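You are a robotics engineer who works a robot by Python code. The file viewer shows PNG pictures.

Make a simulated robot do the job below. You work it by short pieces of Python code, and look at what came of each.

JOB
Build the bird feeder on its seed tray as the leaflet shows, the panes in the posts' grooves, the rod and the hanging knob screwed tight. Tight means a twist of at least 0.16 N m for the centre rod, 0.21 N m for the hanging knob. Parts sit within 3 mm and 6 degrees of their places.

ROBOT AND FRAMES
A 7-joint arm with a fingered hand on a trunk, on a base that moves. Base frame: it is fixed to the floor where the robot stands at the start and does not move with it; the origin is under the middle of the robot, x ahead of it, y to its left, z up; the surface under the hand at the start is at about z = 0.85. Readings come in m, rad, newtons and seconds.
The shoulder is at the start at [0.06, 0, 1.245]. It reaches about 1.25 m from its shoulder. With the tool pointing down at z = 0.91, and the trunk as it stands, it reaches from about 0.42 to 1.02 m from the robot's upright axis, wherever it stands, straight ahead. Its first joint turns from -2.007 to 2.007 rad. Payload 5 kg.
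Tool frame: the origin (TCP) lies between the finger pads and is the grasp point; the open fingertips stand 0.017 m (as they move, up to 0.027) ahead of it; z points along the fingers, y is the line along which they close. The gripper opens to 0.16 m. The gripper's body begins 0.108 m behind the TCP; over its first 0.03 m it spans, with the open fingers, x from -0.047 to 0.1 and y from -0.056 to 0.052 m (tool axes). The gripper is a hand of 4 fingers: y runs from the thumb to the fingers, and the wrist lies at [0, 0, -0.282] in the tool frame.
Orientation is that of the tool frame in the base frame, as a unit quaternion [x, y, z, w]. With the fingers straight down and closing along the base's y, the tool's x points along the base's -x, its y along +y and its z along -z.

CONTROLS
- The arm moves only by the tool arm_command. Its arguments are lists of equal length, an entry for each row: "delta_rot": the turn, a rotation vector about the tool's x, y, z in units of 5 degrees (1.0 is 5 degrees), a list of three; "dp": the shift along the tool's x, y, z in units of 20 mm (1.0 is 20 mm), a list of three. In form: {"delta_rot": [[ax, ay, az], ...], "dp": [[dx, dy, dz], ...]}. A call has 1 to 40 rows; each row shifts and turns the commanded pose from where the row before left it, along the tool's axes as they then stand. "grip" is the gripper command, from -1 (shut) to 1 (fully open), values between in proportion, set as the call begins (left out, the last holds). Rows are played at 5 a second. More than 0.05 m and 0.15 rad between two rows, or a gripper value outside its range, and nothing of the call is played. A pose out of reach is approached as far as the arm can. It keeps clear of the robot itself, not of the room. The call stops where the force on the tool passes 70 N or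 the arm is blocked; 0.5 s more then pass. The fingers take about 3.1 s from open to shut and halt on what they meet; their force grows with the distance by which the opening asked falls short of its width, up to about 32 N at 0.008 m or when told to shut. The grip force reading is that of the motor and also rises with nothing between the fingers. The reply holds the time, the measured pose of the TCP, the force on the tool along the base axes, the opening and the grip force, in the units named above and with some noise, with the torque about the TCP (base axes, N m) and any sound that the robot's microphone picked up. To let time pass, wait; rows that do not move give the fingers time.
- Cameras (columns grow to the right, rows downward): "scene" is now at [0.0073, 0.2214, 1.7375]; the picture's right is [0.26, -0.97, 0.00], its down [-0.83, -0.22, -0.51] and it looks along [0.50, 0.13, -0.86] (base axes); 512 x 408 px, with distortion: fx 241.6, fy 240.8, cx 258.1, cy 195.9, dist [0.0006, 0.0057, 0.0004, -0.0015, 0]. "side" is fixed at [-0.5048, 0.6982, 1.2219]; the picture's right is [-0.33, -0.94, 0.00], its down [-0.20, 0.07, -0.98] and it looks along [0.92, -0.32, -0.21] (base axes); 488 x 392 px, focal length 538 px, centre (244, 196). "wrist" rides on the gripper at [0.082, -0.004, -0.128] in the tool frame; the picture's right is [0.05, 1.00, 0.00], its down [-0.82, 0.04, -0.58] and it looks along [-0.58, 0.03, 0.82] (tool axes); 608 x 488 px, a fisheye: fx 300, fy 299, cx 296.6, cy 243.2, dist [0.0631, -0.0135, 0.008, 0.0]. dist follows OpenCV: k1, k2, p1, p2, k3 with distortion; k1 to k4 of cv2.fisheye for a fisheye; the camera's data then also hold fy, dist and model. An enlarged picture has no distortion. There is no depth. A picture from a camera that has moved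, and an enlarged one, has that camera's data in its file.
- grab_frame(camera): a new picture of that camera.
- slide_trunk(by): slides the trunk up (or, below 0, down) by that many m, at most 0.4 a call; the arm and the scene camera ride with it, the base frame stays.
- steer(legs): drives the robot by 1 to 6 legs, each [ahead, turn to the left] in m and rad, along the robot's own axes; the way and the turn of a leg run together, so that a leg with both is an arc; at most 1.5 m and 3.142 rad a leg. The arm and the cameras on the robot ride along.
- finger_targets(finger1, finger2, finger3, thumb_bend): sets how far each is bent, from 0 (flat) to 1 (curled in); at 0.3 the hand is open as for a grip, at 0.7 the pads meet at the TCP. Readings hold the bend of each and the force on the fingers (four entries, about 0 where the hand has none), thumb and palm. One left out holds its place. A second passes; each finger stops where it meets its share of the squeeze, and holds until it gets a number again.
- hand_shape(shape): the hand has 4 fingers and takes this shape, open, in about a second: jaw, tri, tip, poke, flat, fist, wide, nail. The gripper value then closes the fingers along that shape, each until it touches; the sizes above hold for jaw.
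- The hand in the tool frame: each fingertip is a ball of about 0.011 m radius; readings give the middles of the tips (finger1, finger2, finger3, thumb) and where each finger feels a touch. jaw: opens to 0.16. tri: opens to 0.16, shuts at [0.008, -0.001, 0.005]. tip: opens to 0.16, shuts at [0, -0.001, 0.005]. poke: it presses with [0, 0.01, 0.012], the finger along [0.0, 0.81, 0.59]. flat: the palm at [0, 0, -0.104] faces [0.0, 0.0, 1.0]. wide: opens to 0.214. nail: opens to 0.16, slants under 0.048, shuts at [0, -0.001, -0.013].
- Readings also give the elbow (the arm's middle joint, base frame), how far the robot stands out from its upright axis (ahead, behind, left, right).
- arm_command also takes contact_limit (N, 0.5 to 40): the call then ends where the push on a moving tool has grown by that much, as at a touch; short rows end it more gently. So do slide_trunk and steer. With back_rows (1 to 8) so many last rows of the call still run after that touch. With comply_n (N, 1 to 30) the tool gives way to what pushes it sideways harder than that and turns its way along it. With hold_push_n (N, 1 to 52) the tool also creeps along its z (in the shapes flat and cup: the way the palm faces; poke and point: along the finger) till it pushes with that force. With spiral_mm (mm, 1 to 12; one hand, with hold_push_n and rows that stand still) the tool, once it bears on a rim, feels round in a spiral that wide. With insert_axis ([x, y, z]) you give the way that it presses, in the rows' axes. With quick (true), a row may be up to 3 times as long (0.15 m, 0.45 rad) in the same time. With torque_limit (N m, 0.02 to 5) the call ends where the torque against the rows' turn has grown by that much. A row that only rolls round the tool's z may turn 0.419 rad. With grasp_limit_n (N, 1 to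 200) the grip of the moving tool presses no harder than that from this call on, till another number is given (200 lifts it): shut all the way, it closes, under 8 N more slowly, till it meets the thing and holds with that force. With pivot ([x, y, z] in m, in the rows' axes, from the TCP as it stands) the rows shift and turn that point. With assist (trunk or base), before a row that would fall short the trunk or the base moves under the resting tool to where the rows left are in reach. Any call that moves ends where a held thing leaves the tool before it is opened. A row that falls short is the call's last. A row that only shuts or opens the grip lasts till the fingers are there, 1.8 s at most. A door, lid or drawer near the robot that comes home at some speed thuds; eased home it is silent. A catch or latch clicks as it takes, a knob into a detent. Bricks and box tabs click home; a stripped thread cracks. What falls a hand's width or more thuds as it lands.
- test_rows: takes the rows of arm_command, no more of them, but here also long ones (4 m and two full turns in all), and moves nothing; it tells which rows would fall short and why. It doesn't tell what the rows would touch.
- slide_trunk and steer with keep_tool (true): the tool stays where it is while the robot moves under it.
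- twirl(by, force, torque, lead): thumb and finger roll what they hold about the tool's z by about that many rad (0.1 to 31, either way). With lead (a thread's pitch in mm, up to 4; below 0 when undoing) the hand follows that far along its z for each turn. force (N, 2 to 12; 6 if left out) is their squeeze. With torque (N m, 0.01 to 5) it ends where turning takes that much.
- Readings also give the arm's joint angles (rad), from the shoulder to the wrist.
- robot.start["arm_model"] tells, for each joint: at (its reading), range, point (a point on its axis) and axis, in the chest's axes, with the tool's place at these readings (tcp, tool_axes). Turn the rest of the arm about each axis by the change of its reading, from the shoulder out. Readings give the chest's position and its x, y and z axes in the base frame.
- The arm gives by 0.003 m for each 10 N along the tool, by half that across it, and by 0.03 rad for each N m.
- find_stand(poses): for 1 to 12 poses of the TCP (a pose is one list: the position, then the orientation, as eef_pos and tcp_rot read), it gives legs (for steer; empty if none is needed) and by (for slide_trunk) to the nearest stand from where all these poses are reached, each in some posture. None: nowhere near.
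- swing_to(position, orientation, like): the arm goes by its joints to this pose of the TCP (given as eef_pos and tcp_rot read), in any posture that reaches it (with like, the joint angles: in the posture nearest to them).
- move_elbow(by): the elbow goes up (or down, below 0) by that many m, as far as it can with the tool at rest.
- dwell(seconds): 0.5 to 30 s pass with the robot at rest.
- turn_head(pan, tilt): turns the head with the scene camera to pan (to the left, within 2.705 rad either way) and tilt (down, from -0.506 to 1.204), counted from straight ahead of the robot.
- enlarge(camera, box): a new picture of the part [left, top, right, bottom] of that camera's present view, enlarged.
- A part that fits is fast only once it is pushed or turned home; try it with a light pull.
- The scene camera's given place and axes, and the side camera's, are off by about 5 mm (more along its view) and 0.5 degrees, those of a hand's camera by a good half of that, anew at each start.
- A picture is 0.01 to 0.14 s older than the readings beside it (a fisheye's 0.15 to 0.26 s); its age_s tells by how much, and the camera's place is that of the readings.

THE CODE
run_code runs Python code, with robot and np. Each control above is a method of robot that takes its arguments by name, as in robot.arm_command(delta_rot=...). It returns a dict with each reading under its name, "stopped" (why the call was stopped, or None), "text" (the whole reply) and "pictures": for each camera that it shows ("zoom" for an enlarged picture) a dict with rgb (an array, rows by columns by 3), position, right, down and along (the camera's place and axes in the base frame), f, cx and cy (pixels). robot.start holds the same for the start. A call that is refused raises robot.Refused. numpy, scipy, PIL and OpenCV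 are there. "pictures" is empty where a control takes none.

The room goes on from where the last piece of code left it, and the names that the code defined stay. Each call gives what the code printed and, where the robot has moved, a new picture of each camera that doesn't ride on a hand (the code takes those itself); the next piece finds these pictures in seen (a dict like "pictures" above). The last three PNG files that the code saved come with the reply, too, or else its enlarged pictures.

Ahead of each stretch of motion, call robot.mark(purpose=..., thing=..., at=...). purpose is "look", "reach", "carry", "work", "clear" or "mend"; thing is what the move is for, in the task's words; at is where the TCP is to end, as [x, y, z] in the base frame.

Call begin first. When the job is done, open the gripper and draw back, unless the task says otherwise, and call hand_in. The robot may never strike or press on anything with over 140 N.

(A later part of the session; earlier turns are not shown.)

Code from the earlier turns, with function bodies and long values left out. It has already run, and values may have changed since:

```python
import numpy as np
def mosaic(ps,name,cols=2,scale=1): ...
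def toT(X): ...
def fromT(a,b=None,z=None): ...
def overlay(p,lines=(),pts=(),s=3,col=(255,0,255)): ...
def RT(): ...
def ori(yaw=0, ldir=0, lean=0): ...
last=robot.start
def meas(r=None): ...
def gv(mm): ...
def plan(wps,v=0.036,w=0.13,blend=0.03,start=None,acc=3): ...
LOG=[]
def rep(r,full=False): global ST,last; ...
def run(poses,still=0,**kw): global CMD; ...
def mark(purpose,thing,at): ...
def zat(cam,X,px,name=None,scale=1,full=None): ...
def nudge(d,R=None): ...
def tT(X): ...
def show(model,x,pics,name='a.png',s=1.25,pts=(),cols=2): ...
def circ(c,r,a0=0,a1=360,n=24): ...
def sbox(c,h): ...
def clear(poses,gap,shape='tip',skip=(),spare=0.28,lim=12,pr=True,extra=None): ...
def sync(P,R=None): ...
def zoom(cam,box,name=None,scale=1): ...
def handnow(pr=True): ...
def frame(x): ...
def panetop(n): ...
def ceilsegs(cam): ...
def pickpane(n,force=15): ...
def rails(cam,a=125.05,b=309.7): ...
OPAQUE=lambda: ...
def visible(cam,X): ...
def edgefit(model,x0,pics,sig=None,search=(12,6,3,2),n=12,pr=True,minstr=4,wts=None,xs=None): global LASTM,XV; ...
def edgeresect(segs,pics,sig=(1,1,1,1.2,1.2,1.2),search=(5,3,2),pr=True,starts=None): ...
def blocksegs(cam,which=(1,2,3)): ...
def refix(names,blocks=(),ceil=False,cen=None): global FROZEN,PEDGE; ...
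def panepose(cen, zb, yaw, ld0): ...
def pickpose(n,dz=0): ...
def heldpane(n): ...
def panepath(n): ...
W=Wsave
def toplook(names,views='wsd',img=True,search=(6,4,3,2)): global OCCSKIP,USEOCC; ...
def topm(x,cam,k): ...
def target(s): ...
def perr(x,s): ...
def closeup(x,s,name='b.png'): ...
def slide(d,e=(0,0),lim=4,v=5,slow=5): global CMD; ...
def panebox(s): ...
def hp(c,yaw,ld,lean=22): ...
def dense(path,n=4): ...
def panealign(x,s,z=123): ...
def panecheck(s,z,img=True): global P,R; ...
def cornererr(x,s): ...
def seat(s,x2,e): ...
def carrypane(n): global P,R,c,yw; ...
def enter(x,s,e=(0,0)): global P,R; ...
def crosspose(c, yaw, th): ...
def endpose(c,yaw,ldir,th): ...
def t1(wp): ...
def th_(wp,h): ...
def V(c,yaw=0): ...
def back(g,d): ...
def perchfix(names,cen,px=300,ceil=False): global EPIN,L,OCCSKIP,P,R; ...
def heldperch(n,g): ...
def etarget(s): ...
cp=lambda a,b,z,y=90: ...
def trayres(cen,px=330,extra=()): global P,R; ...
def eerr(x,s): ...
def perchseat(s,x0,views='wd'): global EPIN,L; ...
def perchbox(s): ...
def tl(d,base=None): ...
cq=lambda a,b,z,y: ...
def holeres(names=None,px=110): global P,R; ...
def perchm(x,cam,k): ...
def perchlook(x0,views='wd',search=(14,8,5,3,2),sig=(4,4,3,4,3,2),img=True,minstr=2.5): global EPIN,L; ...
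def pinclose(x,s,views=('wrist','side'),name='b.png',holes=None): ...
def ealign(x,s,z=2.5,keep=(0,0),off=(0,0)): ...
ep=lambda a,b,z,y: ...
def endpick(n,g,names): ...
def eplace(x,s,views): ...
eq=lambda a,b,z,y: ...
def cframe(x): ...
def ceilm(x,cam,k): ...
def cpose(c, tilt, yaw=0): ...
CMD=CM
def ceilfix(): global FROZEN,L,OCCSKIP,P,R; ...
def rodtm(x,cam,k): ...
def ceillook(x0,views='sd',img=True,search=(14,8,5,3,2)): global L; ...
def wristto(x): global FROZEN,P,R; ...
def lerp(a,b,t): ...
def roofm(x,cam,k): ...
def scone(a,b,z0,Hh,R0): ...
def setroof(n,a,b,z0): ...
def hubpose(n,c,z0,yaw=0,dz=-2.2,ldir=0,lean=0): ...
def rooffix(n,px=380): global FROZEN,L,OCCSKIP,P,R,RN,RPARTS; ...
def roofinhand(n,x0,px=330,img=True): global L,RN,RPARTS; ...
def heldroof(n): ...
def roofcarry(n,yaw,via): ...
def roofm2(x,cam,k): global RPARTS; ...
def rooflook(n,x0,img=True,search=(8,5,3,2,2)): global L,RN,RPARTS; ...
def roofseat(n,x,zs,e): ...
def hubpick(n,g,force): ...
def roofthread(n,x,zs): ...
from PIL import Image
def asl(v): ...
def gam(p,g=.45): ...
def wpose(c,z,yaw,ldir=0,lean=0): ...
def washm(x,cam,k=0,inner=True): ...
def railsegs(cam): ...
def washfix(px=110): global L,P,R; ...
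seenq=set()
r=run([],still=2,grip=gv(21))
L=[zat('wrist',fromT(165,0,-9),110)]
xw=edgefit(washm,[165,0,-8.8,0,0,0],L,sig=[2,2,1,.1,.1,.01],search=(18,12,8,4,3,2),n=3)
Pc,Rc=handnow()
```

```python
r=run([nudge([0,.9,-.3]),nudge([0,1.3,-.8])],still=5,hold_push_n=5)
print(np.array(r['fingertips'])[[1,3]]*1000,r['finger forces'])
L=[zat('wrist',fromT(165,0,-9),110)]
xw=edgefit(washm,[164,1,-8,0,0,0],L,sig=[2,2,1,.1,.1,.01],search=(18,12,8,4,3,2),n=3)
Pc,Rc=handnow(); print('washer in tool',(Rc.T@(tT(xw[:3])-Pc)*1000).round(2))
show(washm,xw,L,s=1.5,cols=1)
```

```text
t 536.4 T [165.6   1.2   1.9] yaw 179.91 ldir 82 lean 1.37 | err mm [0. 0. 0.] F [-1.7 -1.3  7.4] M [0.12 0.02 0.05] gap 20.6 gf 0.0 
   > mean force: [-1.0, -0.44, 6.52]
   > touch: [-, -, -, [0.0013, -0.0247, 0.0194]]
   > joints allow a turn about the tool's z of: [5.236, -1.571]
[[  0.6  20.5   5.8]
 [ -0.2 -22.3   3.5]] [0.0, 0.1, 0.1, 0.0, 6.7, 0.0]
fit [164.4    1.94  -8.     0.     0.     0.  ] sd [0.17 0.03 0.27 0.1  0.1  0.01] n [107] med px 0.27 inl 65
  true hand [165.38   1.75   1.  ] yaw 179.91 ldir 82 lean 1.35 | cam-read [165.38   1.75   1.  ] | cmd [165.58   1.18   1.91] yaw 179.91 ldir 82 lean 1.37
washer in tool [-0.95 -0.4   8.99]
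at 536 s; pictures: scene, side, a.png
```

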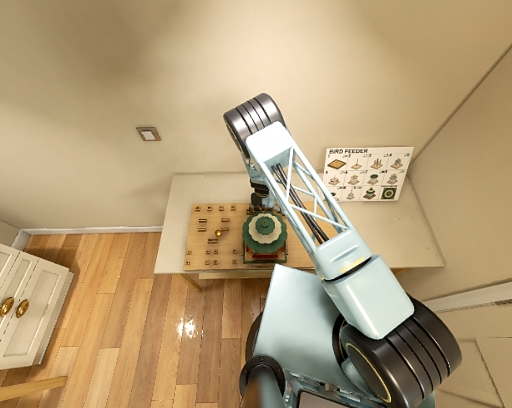

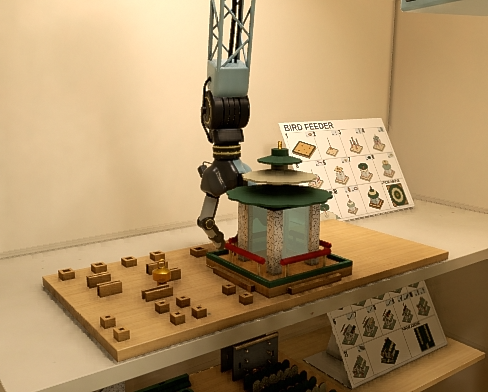

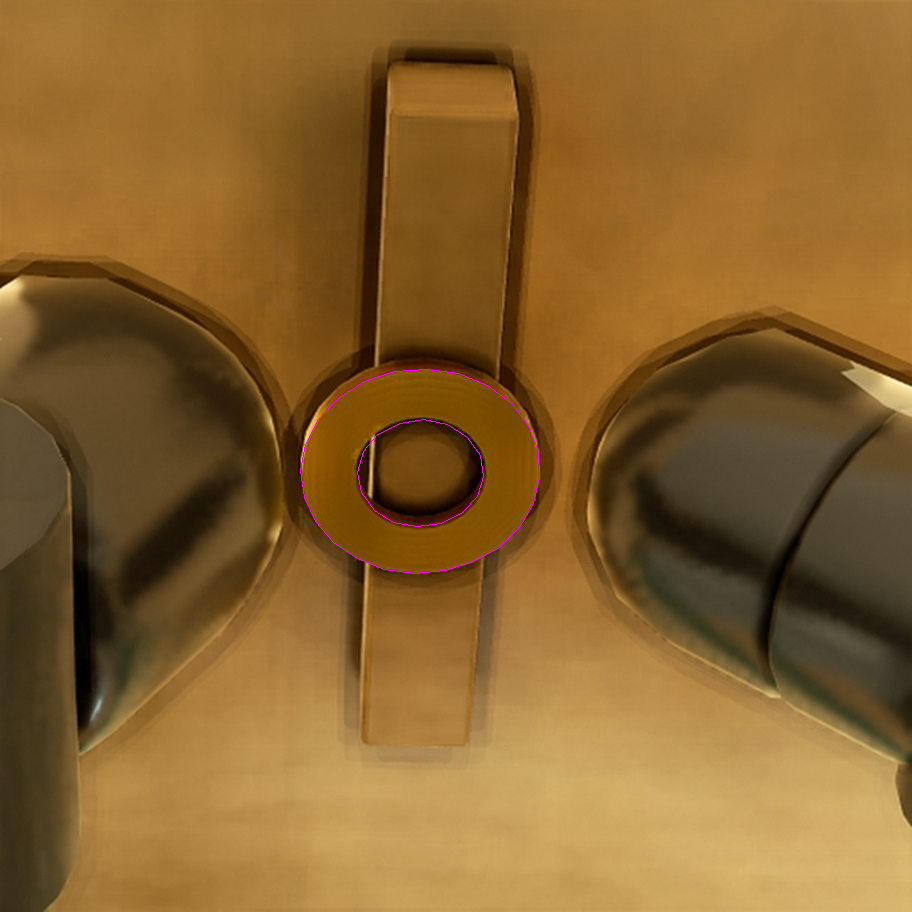

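```python
r=run([],still=6,grip=gv(10),grasp_limit_n=6)
print(np.array(r['fingertips'])[[1,3]]*1000,r['finger forces'])
def washtool(x0=None,px=110,img=True):
    global L
    Pc,Rc=handnow(False)
    if x0 is None: x0=np.r_[toT(Pc+Rc@np.array([-.5,-1,9.3])/1000),0,0,0]
    L=[zat('wrist',tT(x0[:3]),px)]
    def m(x,cam,k):
        c,M=frame(x); ax=RT().T@Rc[:,0]; a0=np.degrees(np.arctan2(ax[1],ax[0]))
        S=circ((0,0,0),8,a0-40,a0+40,6)+circ((0,0,0),8,a0+150,a0+210,5)+circ((0,0,0),4.2,a0-60,a0+60,6)+circ((0,0,0),4.2,a0+120,a0+240,6)
        return [(c+M@a,c+M@b) for a,b in S]
    best=None
    for s in ((0,0),(.8,0),(-.8,0),(0,.8),(0,-.8),(1.6,0),(-1.6,0)):
        x=edgefit(m,x0,L,sig=[2,2,1,3,3,.01],search=(10,6,4,3,2),n=4,pr=False,xs=x0+np.r_[s,0,0,0,0])
        if best is None or LASTM[1]>best[0]: best=(LASTM[1],x)
    x=edgefit(m,x0,L,sig=[2,2,1,3,3,.01],search=(3,2),n=4,xs=best[1])
    print('  washer in tool',(Rc.T@(tT(x[:3])-Pc)*1000).round(2))
    if img: show(m,x,L,s=1.5,cols=1)
    return x
xw=washtool()
```

```text
t 538.7 T [165.7   0.1   0.6] yaw 179.80 ldir 86 lean 1.61 | err mm [ 0.1 -1.1 -1.3] F [1.4 0.5 4.6] M [ 0.07 -0.03  0.02] gap 8.0 gf 1.1 
   > mean force: [-0.64, 0.93, 4.5]
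   > touch: [-, -, -, [0.0015, -0.0141, 0.0171]]
   > joints allow a turn about the tool's z of: [5.236, -1.571]
[[  0.3  13.4   5.6]
 [ -0.1 -14.3   3. ]] [0.0, 0.4, 0.0, 0.1, 4.9, 0.1]
fit [163.99   1.68  -9.12   0.84   0.21   0.  ] sd [0.55 0.07 0.89 0.84 1.15 0.01] n [41] med px 0.41 inl 28
  washer in tool [-1.99 -1.81  8.98]
at 539 s; pictures: scene, side, a.png
```

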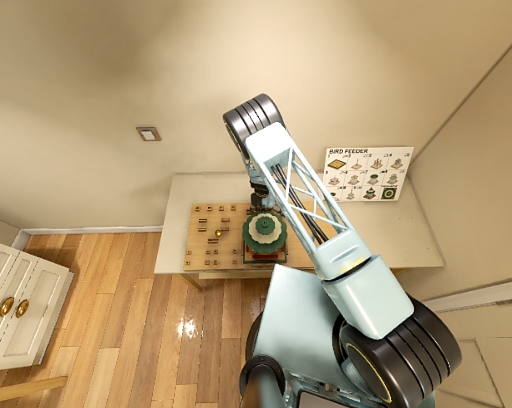

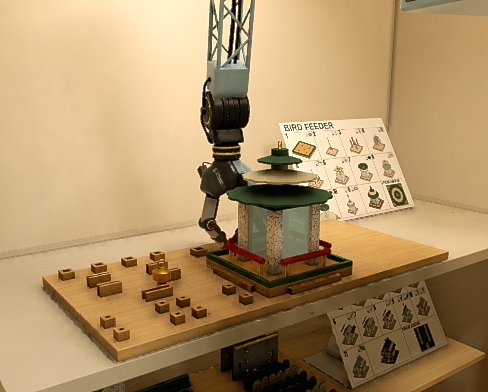

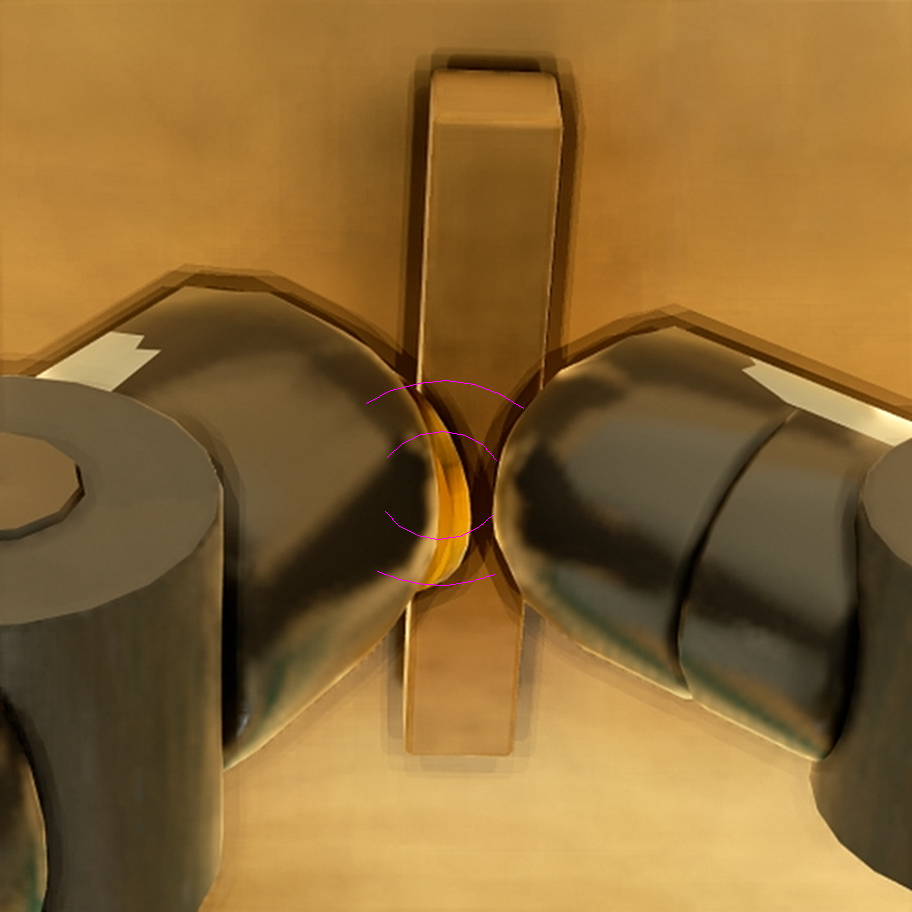

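```python
L=[zat('wrist',fromT(165,2,-9),80),zat('side',fromT(165,6,-8),24)]
r=rep(robot.dwell(seconds=0.5)); print(np.array(r['fingertips'])[[1,3]]*1000,r['finger forces'])
L=[zat('wrist',fromT(165,2,-9),80),zat('side',fromT(165,6,-8),24)]
def railonly(cam): return railsegs(cam)[:6]
edgeresect(railonly,[zat('wrist',fromT(165,0,-9),130)],sig=(1.5,2,.5,.5,.5,.5),search=(14,10,6,4,3,2),starts=[(0,0,0),(0,1,0),(0,-1,0),(-1,-1,0)]); P,R=handnow()
ims=[]
for th,b in ((70,3.5),):
    n=np.array([0,np.sin(np.radians(th)),np.cos(np.radians(th))]); u=np.array([0,-np.cos(np.radians(th)),np.sin(np.radians(th))]); c=np.array([165,b,-10.3])
    rings=[[tT(c+s*n+rr*(np.cos(t)*np.array([1,0,0])+np.sin(t)*u)) for t in np.linspace(0,6.283,40)] for s in (-.8,.8) for rr in (8,)]
    ims=[overlay(gam(L[0],.7),rings,s=1.4),gam(L[0],.7),overlay(gam(L[1],.6),rings,s=1.4)]
ims[1]=Image.fromarray(ims[1]['rgb']).resize((851,851))
mosaic(ims,'a.png',cols=2)
```

```text
t 539.2 T [165.8   0.1   0.7] yaw 179.80 ldir 82 lean 1.49 | err mm [ 0.2 -1.1 -1.2] F [1.  1.  4.1] M [ 0.09 -0.02  0.  ] gap 8.0 gf 0.1 
   > mean force: [0.46, 0.73, 4.8]
   > touch: [-, -, -, [0.001, -0.0136, 0.0164]]
[[  0.3  14.2   5.7]
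 [ -0.1 -15.2   2.7]] [0.0, 0.0, 0.0, 0.0, 5.1, 0.0]
fit [ 1.29  1.25  1.82 -0.01  0.09 -0.09] sd [0.11 0.03 0.19 0.5  0.5  0.47] n [64] med px 0.18 inl 63
  true hand [167.32   1.22   1.71] yaw 179.94 ldir 86 lean 1.54 | cam-read [166.03  -0.03  -0.1 ] | cmd [165.58   1.18   1.91] yaw 179.91 ldir 82 lean 1.37
at 539 s; pictures: scene, side, a.png
```

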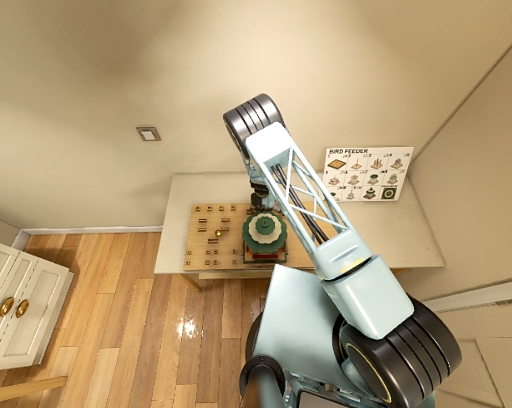

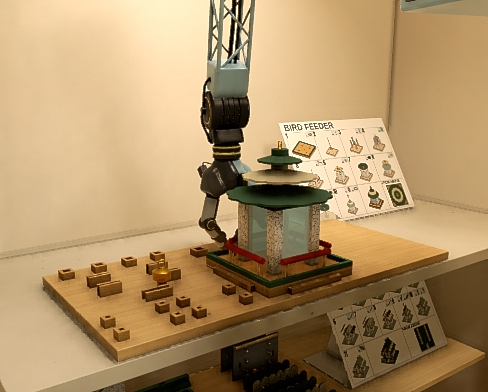

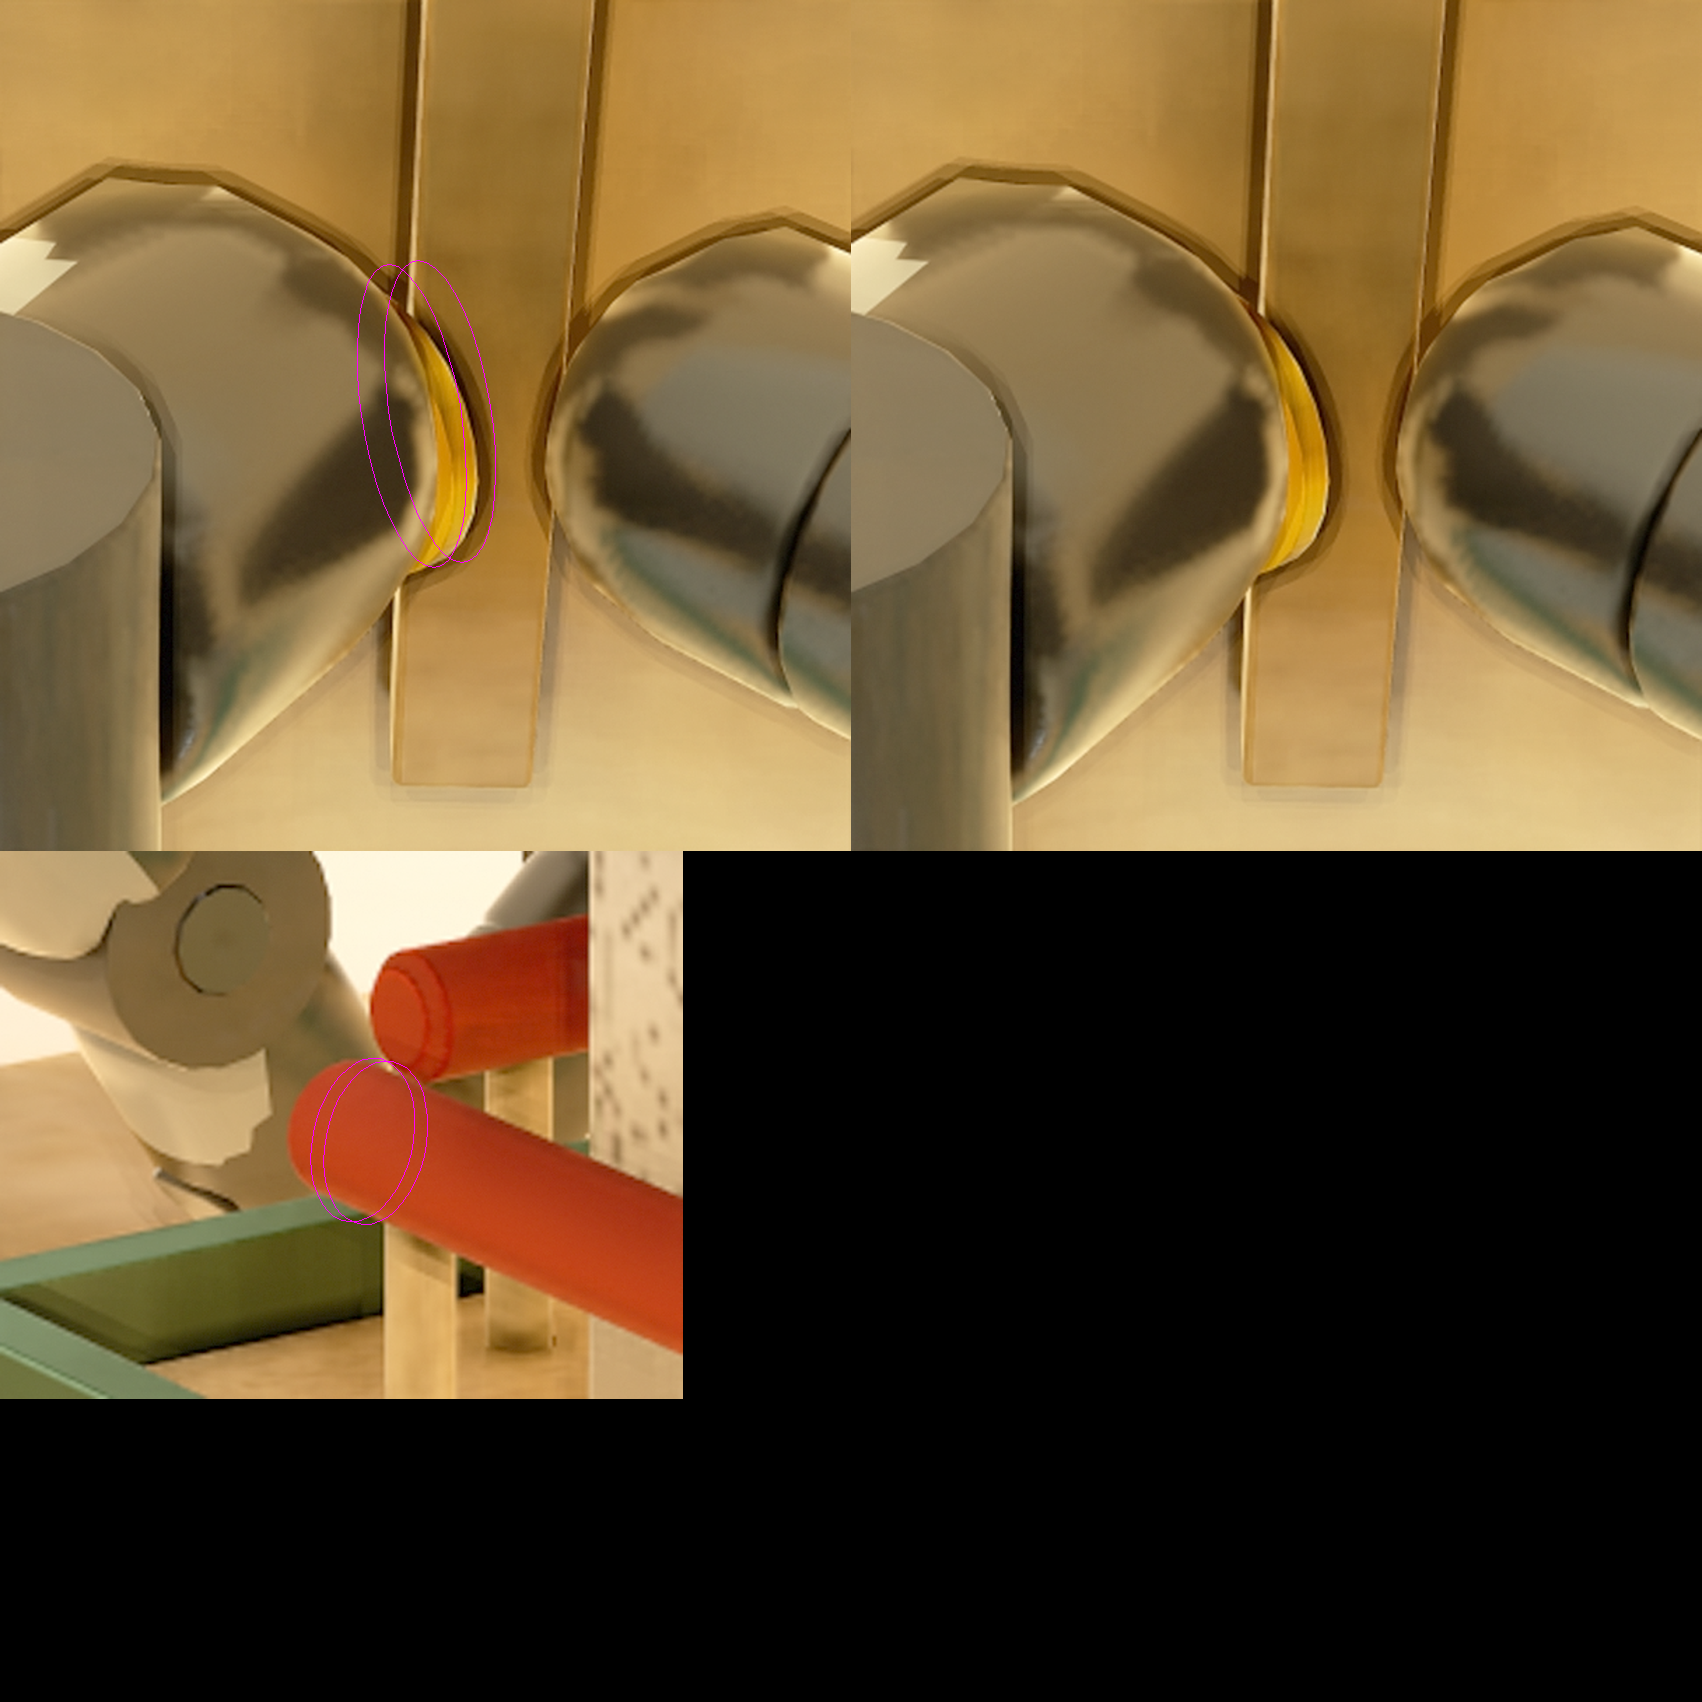

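```python
sync(P)
mark('mend','washer',nudge([0,0,5])[0])
r=run([nudge([0,0,0]),nudge([0,0,1.5]),nudge([0,0,4]),nudge([0,0,5.5])],still=3,grip=gv(30))
print(np.array(r['fingertips'])[[1,3]]*1000,r['finger forces'])
L=[zat('wrist',fromT(165,2,-9),130)]
edgeresect(railonly,L,sig=(1.5,2,1,.5,.5,.5),search=(14,10,6,4,3,2),starts=[(0,0,0),(0,1,0),(0,-1,0),(-1,-1,0),(1,1,0)]); P,R=handnow()
overlay(gam(L[0],.7),[tT(np.array(s)) for s in railonly(None)],s=1.6).save('a.png')
```

```text
t 541.2 T [164.3   0.2   3.7] yaw 179.80 ldir 82 lean 1.72 | err mm [-3.  -1.  -3.5] F [-0.7 -0.1  0. ] M [ 0.03 -0.02  0.  ] gap 31.8 gf 0.1 
   > mean force: [-0.05, 0.17, -0.03]
   > joints allow a turn about the tool's z of: [5.236, -1.571]
[[ -0.2  26.    6.2]
 [ -0.6 -27.4   3.3]] [0.0, 0.0, 0.1, 0.0, 0.0, 0.0]
fit [ 2.57  0.12  2.05 -0.01  0.02 -0.14] sd [0.1  0.03 0.19 0.5  0.5  0.47] n [59] med px 0.17 inl 55
  true hand [166.8    1.57   5.7 ] yaw 179.98 ldir 79 lean 1.75 | cam-read [164.23   1.45   3.65] | cmd [167.32   1.22   7.21] yaw 179.91 ldir 82 lean 1.37
at 541 s; pictures: scene, side, a.png
```

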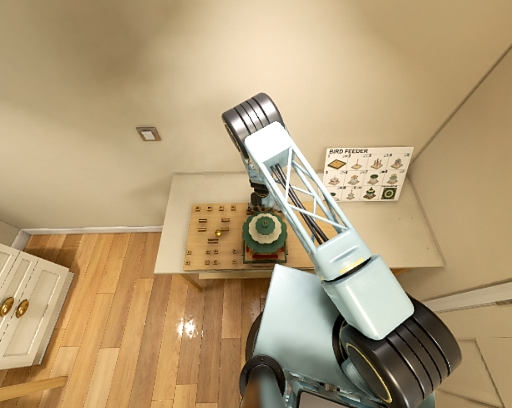

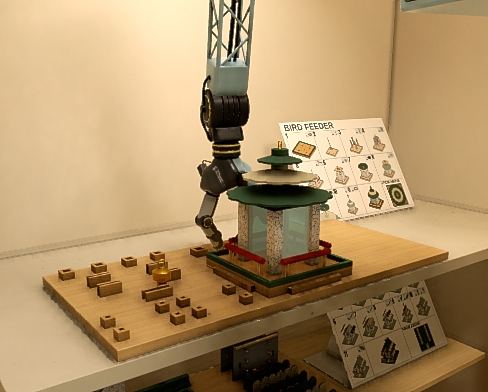

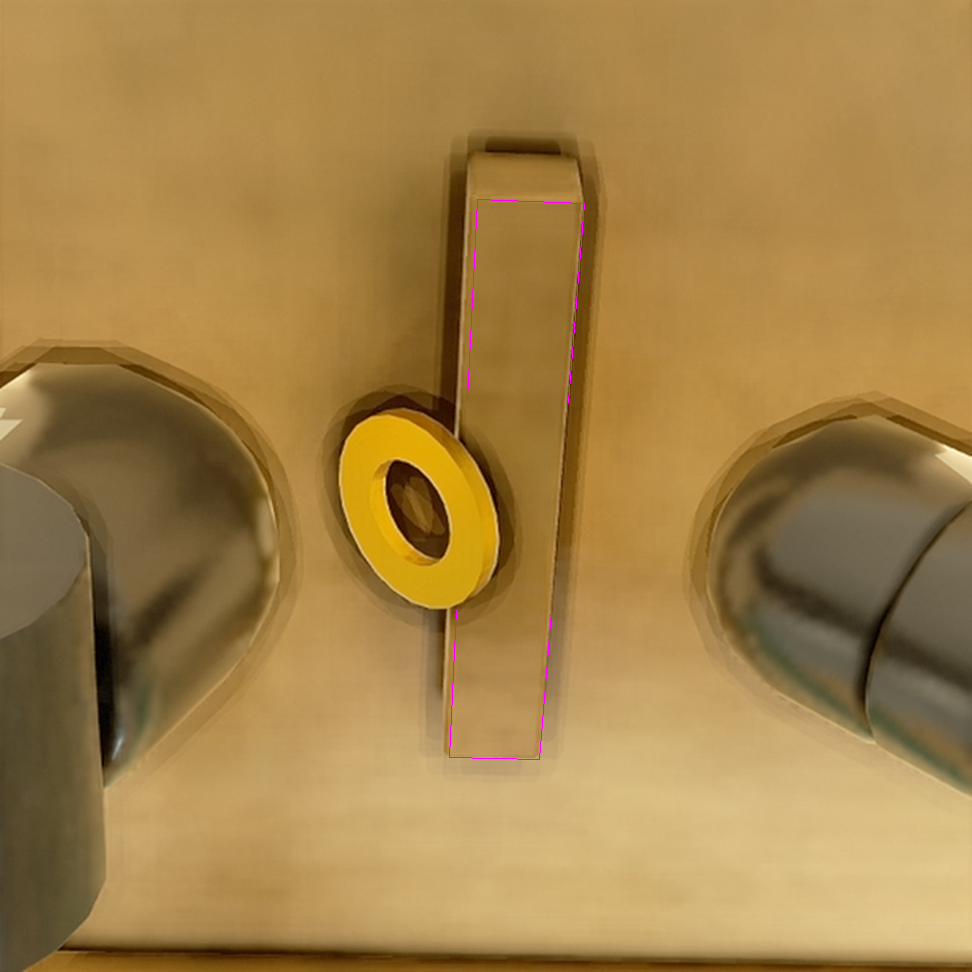

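```python
xl=edgefit(washm,[164.5,7.5,-11.3,0,45,0],L,sig=[3,3,2,10,10,.01],search=(20,14,8,5,3,2),n=3)
c,M=frame(xl); print('normal',M[:,2].round(3),'lowest top-face z',c[2]-8*np.hypot(*M[:2,2]))
im1=overlay(gam(L[0],.7),[tT(np.array(s)) for s in washm(xl,None)],s=1.2)
f=zoom('wrist',[110,60,410,360])
grid=[[fromT(a,b,-18.3) for b in np.linspace(-60,140,21)] for a in (140,160,180,200,220,230)]+[[fromT(a,b,-18.3) for a in np.linspace(120,230,12)] for b in (0,40,80,120)]
im2=overlay(f,grid,s=1.6); mosaic([im1,im2],'a.png')
for l in LOG[::6]:
    if l['shape']=='tip': print(round(l['t']),'gap %.0f gf %.0f'%(l['finger_gap']*1000,l['gripper_force']),(np.array(l['fingertips'])[:,1:]*1000).round().tolist(),l['bend'])
```

```text
fit [165.85   7.34  -7.68   4.87  40.88   0.  ] sd [0.49 0.04 0.82 0.77 0.57 0.01] n [83] med px 0.46 inl 51
normal [0.064 0.653 0.754] lowest top-face z -12.931450692633415
1 gap 160 gf 0 [[122.0, -13.0], [90.0, 7.0], [122.0, -12.0], [-93.0, 4.0]] [0.03, 0.3, 0.03, 0.25]
12 gap 7 gf 20 [[95.0, 4.0], [12.0, 5.0], [94.0, 4.0], [-13.0, 4.0]] [0.28, 0.7, 0.28, 0.68]
19 gap 6 gf 20 [[95.0, 4.0], [12.0, 5.0], [94.0, 4.0], [-13.0, 4.0]] [0.28, 0.7, 0.28, 0.68]
26 gap 6 gf 32 [[95.0, 4.0], [10.0, 5.0], [96.0, 4.0], [-13.0, 4.0]] [0.27, 0.71, 0.26, 0.68]
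105 gap 18 gf 0 [[125.0, -15.0], [17.0, 7.0], [124.0, -15.0], [-22.0, 4.0]] [0.01, 0.66, 0.02, 0.65]
120 gap 2 gf 33 [[110.0, -4.0], [11.0, 6.0], [108.0, -1.0], [-13.0, 3.0]] [0.15, 0.7, 0.16, 0.69]
132 gap 40 gf 0 [[125.0, -15.0], [28.0, 7.0], [125.0, -15.0], [-32.0, 4.0]] [0.01, 0.62, 0.01, 0.6]
143 gap 43 gf 0 [[122.0, -14.0], [32.0, 8.0], [125.0, -14.0], [-35.0, 5.0]] [0.02, 0.59, 0.01, 0.59]
153 gap 16 gf 25 [[97.0, 4.0], [17.0, 6.0], [97.0, 4.0], [-18.0, 2.0]] [0.25, 0.67, 0.25, 0.66]
162 gap 37 gf 0 [[125.0, -15.0], [29.0, 7.0], [124.0, -15.0], [-31.0, 4.0]] [0.01, 0.6, 0.02, 0.61]
173 gap 16 gf 25 [[108.0, -1.0], [18.0, 5.0], [95.0, 5.0], [-19.0, 3.0]] [0.15, 0.67, 0.27, 0.66]
188 gap 16 gf 25 [[95.0, 5.0], [16.0, 5.0], [95.0, 5.0], [-19.0, 4.0]] [0.26, 0.67, 0.27, 0.66]
200 gap 18 gf 25 [[120.0, -10.0], [18.0, 5.0], [120.0, -11.0], [-19.0, 3.0]] [0.05, 0.67, 0.06, 0.66]
218 gap 14 gf 0 [[125.0, -14.0], [17.0, 6.0], [124.0, -14.0], [-18.0, 4.0]] [0.01, 0.67, 0.02, 0.66]
230 gap 12 gf 0 [[117.0, -9.0], [15.0, 6.0], [116.0, -8.0], [-18.0, 4.0]] [0.08, 0.68, 0.1, 0.67]
247 gap 0 gf 25 [[94.0, 5.0], [9.0, 7.0], [94.0, 4.0], [-10.0, 2.0]] [0.27, 0.71, 0.27, 0.71]
266 gap 0 gf 25 [[95.0, 4.0], [9.0, 6.0], [95.0, 4.0], [-11.0, 4.0]] [0.27, 0.71, 0.27, 0.71]
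282 gap 15 gf 0 [[121.0, -11.0], [18.0, 6.0], [120.0, -10.0], [-20.0, 5.0]] [0.04, 0.66, 0.05, 0.67]
298 gap 1 gf 25 [[94.0, 4.0], [10.0, 5.0], [94.0, 5.0], [-10.0, 4.0]] [0.28, 0.71, 0.27, 0.71]
313 gap 0 gf 25 [[95.0, 4.0], [9.0, 6.0], [99.0, 2.0], [-10.0, 3.0]] [0.27, 0.71, 0.23, 0.71]
327 gap 16 gf 0 [[124.0, -15.0], [18.0, 6.0], [122.0, -13.0], [-20.0, 4.0]] [0.02, 0.66, 0.02, 0.66]
388 gap 118 gf 14 [[95.0, 4.0], [63.0, 6.0], [101.0, 2.0], [-69.0, 4.0]] [0.27, 0.44, 0.21, 0.39]
404 gap 117 gf 14 [[97.0, 4.0], [63.0, 6.0], [96.0, 4.0], [-70.0, 4.0]] [0.25, 0.44, 0.27, 0.38]
420 gap 139 gf 0 [[123.0, -13.0], [81.0, 6.0], [124.0, -15.0], [-83.0, 4.0]] [0.02, 0.35, 0.01, 0.35]
436 gap 121 gf 24 [[95.0, 3.0], [66.0, 6.0], [95.0, 4.0], [-74.0, 4.0]] [0.27, 0.42, 0.27, 0.38]
447 gap 43 gf 0 [[123.0, -14.0], [32.0, 8.0], [125.0, -15.0], [-35.0, 4.0]] [0.02, 0.59, 0.01, 0.59]
461 gap 26 gf 28 [[95.0, 4.0], [22.0, 6.0], [94.0, 5.0], [-27.0, 4.0]] [0.27, 0.65, 0.27, 0.63]
474 gap 44 gf 0 [[124.0, -14.0], [33.0, 6.0], [124.0, -13.0], [-35.0, 4.0]] [0.01, 0.59, 0.02, 0.59]
487 gap 26 gf 26 [[107.0, -1.0], [22.0, 6.0], [106.0, -0.0], [-26.0, 5.0]] [0.15, 0.64, 0.16, 0.63]
499 gap 43 gf 0 [[125.0, -15.0], [32.0, 7.0], [125.0, -16.0], [-35.0, 4.0]] [0.02, 0.59, 0.02, 0.59]
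513 gap 26 gf 26 [[99.0, 3.0], [23.0, 6.0], [98.0, 2.0], [-26.0, 4.0]] [0.23, 0.64, 0.23, 0.63]
527 gap 26 gf 0 [[125.0, -16.0], [24.0, 7.0], [125.0, -15.0], [-27.0, 5.0]] [0.01, 0.63, 0.02, 0.63]
535 gap 23 gf 0 [[122.0, -13.0], [20.0, 6.0], [123.0, -13.0], [-23.0, 4.0]] [0.04, 0.65, 0.03, 0.64]
at 541 s; pictures: a.png
```

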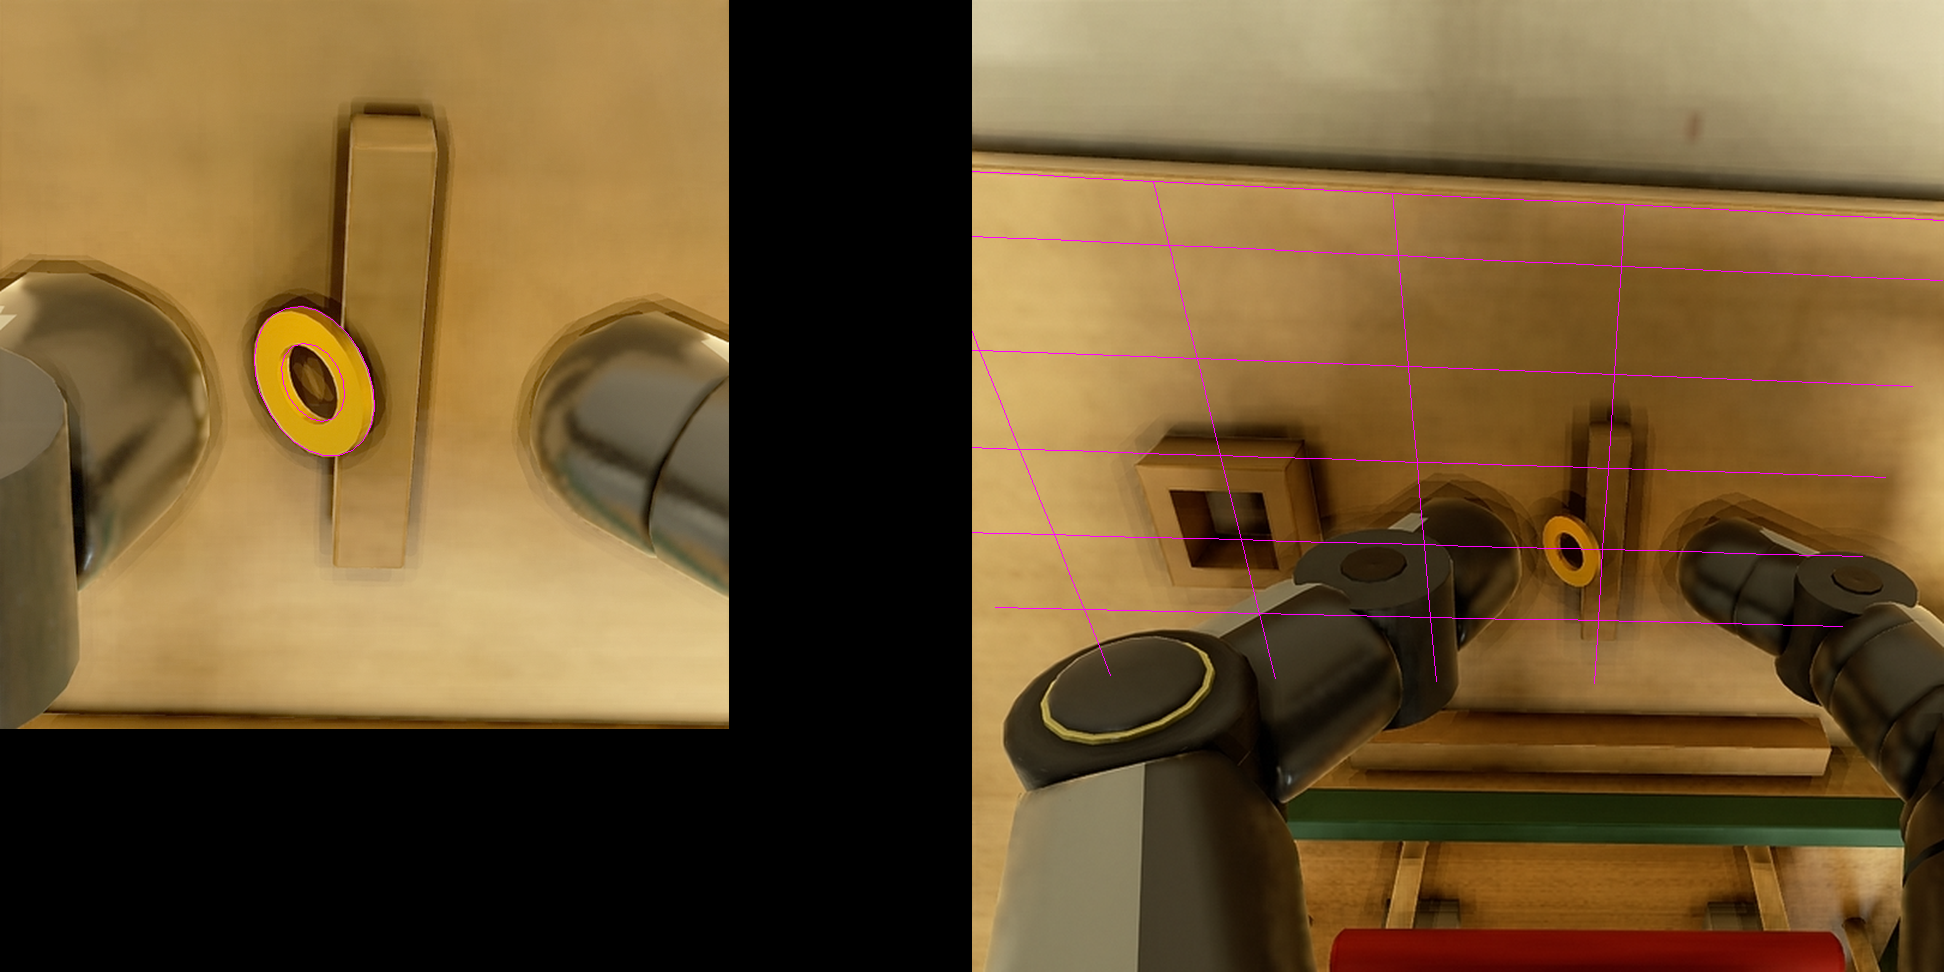

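```python
W['block']=sbox((164.5,78.5,-9),(17,17,9.3))
FT=np.array([0,90.5,6.5])/1000
Rp=ori(180,-90,10)
def fpose(a,b,z,R=None):
    R=Rp if R is None else R
    return fromT(a,b,z)-R@FT,R
hov=fpose(163.7,11.7,20); print(toT(hov[0]))
sync(P)
wp=[nudge([0,0,22]),(fromT(165,40,40),ori(180,-90,4)),hov]
path=plan(wp,v=0.025,blend=.015); o=clear(dense(path)[4:],30,lim=20); print(len(path),t1(path))
o=clear([hov,fpose(163.7,11.7,-3),fpose(164,24,-8),fpose(209,22,-8)],160,spare=0,lim=25,skip=('rail',))
print(t1([fpose(163.7,11.7,-3),fpose(164,24,-8),fpose(209,22,-8)]))
mark('mend','washer',hov[0])
r=run(path)
r=rep(robot.hand_shape(shape='nail')); print(np.array(r['fingertips'])*1000)
r=rep(robot.dwell(seconds=0.5))
L=[zat('wrist',fromT(165,2,-9),150)]
edgeresect(railonly,L,sig=(2,2,1.5,.5,.5,.5),search=(14,10,6,4,3,2),starts=[(0,0,0),(0,1,0),(0,-1,0),(-1,-1,0),(1,1,0),(2,0,2)]); P,R=handnow()
X=P+R@np.array(last['fingertips'][1]); print('pad centre',toT(X))
overlay(gam(L[0],.7),[tT(np.array(s)) for s in railonly(None)+washm([163.7,7.55,-11.2,0,45,0],None)],pts=[X],s=1.6).save('a.png')
```

```text
[163.7     99.6964  42.1164]
clear: [('th', 'board', 18.1, 0), ('f2', 'rail', 19.0, 0), ('th', 'block', 19.3, 6), ('f2', 'board', 19.8, 0), ('palm', 'big', 20.0, 0)]
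7 every row is in reach
clear: [('f2', 'board', 0.4, 3), ('f1', 'board', 13.9, 3), ('f3', 'board', 13.9, 3), ('palm', 'big', 22.3, 1), ('f3', 'rimF', 22.7, 1), ('f3', 'tray', 23.6, 2), ('f3', 'big', 24.6, 0)]
every row is in reach
t 543.1 T [161.1 100.3  39.9] yaw -179.91 ldir -92 lean 9.58 | err mm [-2.6  0.6 -2.2] F [-0.   0.6  0.3] M [-0.04  0.    0.  ] gap 31.0 gf 0.1 
   > joints allow a turn about the tool's z of: [5.236, -1.396]
t 544.0 T [160.7 100.5  39.4] yaw 179.98 ldir -92 lean 9.92 | err mm [-3.   0.8 -2.7] F [ 0.3 -0.4 -0.2] M [0.01 0.01 0.03] gap 160.0 gf 0.1 
[[ 30.1 123.3 -15. ]
 [  0.2  89.2   6.7]
 [-30.1 124.1 -14.5]
 [ -0.5 -90.2   6.1]]
t 544.5 T [160.7 100.5  39.4] yaw 179.98 ldir -92 lean 9.92 | err mm [-3.   0.8 -2.7] F [-0.7  0.5 -0.4] M [0.02 0.05 0.02] gap 160.0 gf 0.0 
   > mean force: [-0.29, 0.16, 0.21]
fit [ 1.46 -0.46 -0.48  0.01  0.    0.02] sd [0.37 0.54 1.17 0.5  0.5  0.5 ] n [37] med px 0.20 inl 34
  true hand [162.19  99.02  39.04] yaw -179.82 ldir -92 lean 9.82 | cam-read [160.73  99.47  39.52] | cmd [163.7   99.7   42.12] yaw 180.00 ldir -90 lean 10.00
pad centre [162.0697  10.8012  16.8836]
at 544 s; pictures: scene, side, a.png
```

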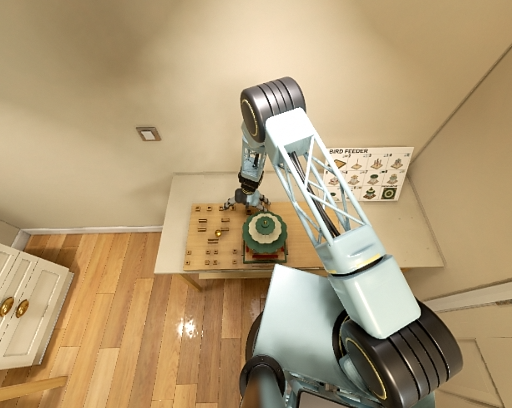

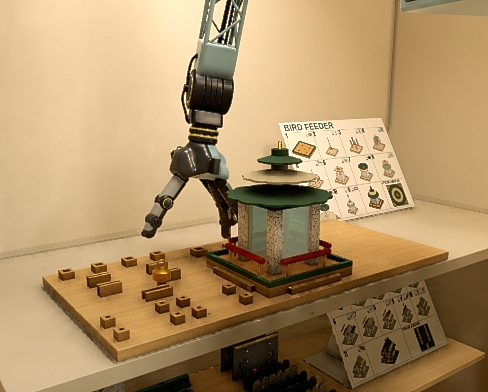

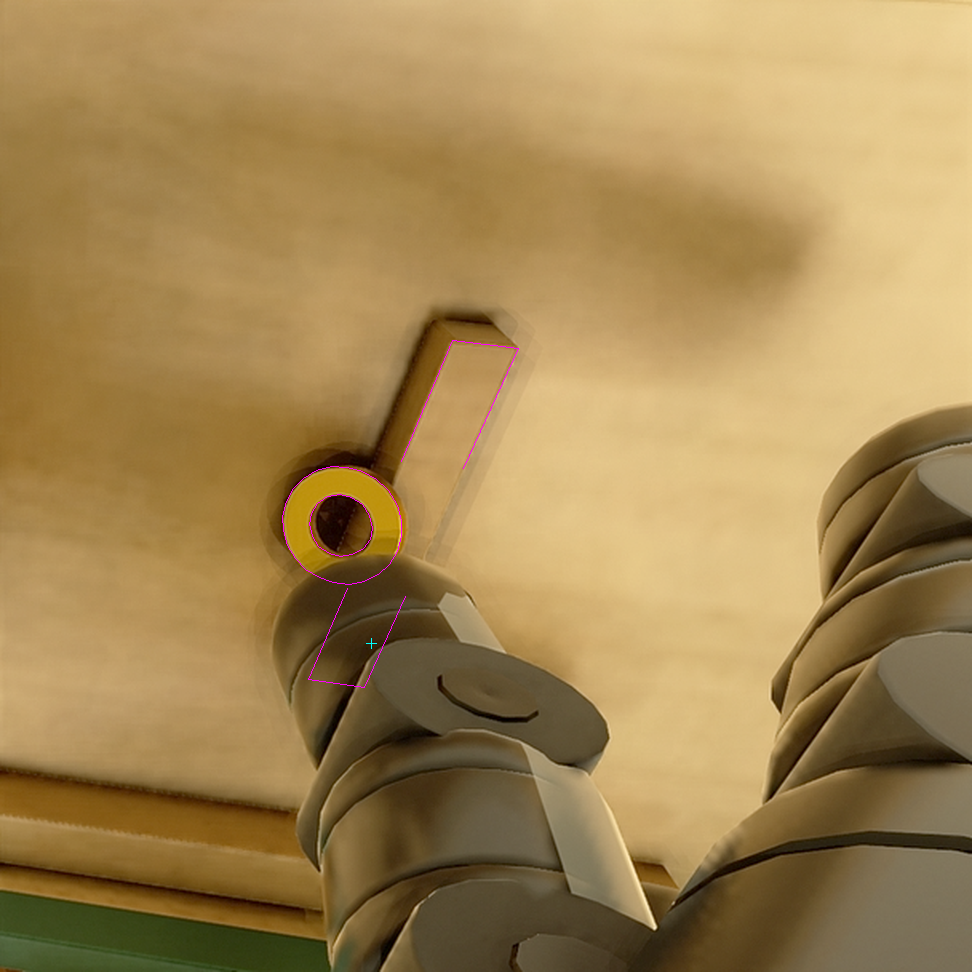

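```python
sync(P)
X0=toT(X); d=np.array([163.7,11.9,-3.0])-X0
ps=[nudge([d[0]*u,d[1]*u,d[2]*t]) for t,u in ((.2,.5),(.45,.9),(.68,1),(.84,1),(.93,1),(1,1),(1.06,1),(1.12,1))]
mark('mend','washer',ps[-1][0])
b0=tuple(CMD); m0=meas()[0]
r=run(ps,contact_limit=2.0)
r=run([],still=2); print(r['finger forces'],np.array(r['fingertips'][1])*1000)
L=[zat('wrist',fromT(168,4,-9),120)]
edgeresect(lambda c:railonly(c)[2:4]+railonly(c)[5:],L,sig=(2,2,1.5,.5,.5,.5),search=(14,10,6,4,3,2),starts=[(0,0,0),(0,1,0),(0,-1,0),(-1,-1,0),(1,1,0),(2,0,2)]); P,R=handnow()
X=P+R@np.array(last['fingertips'][1]); print('pad centre',toT(X))
overlay(gam(L[0],.7),[tT(np.array(s)) for s in railonly(None)+washm([163.7,7.55,-11.2,0,45,0],None)],pts=[X],s=1.6).save('a.png')
```

```text
t 546.3 T [163.5 100.8  20.5] yaw 179.98 ldir -92 lean 9.92 | err mm [0. 0. 0.] F [0.2 0.5 0.1] M [-0.06 -0.    0.  ] gap 160.0 gf 0.1 STOP: stopped in row 7: the force on the tool changed by as much as was asked; the commanded pose now lies on the row's line, as far along as the tool got
   > joints allow a turn about the tool's z of: [5.236, -1.396]
   > stopped in row 7: the force on the tool changed by as much as was asked; the commanded pose now lies on the row's line, as far along as the tool got
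t 546.9 T [163.6 100.2  20.6] yaw 179.86 ldir -92 lean 9.71 | err mm [ 0.  -0.5  0.1] F [-0.3  1.1  1.6] M [0. 0. 0.] gap 159.4 gf 0.1 
   > mean force: [-0.33, 0.55, 0.68]
   > touch: [-, [-0.0011, 0.0987, 0.0148], -, -]
   > joints allow a turn about the tool's z of: [5.236, -1.396]
[0.1, 1.3, 0.0, 0.0, 0.0, 0.1] [ 0.4 88.9  6.8]
fit [ 1.44  0.12 -1.28  0.02 -0.   -0.  ] sd [0.35 0.5  0.95 0.5  0.5  0.5 ] n [36] med px 0.14 inl 35
  true hand [164.14 100.03  20.52] yaw -179.90 ldir -93 lean 9.67 | cam-read [162.7   99.92  21.8 ] | cmd [163.53 100.78  20.51] yaw 179.98 ldir -92 lean 9.92
pad centre [164.817   13.5341  -1.0944]
at 547 s; pictures: scene, side, a.png
```

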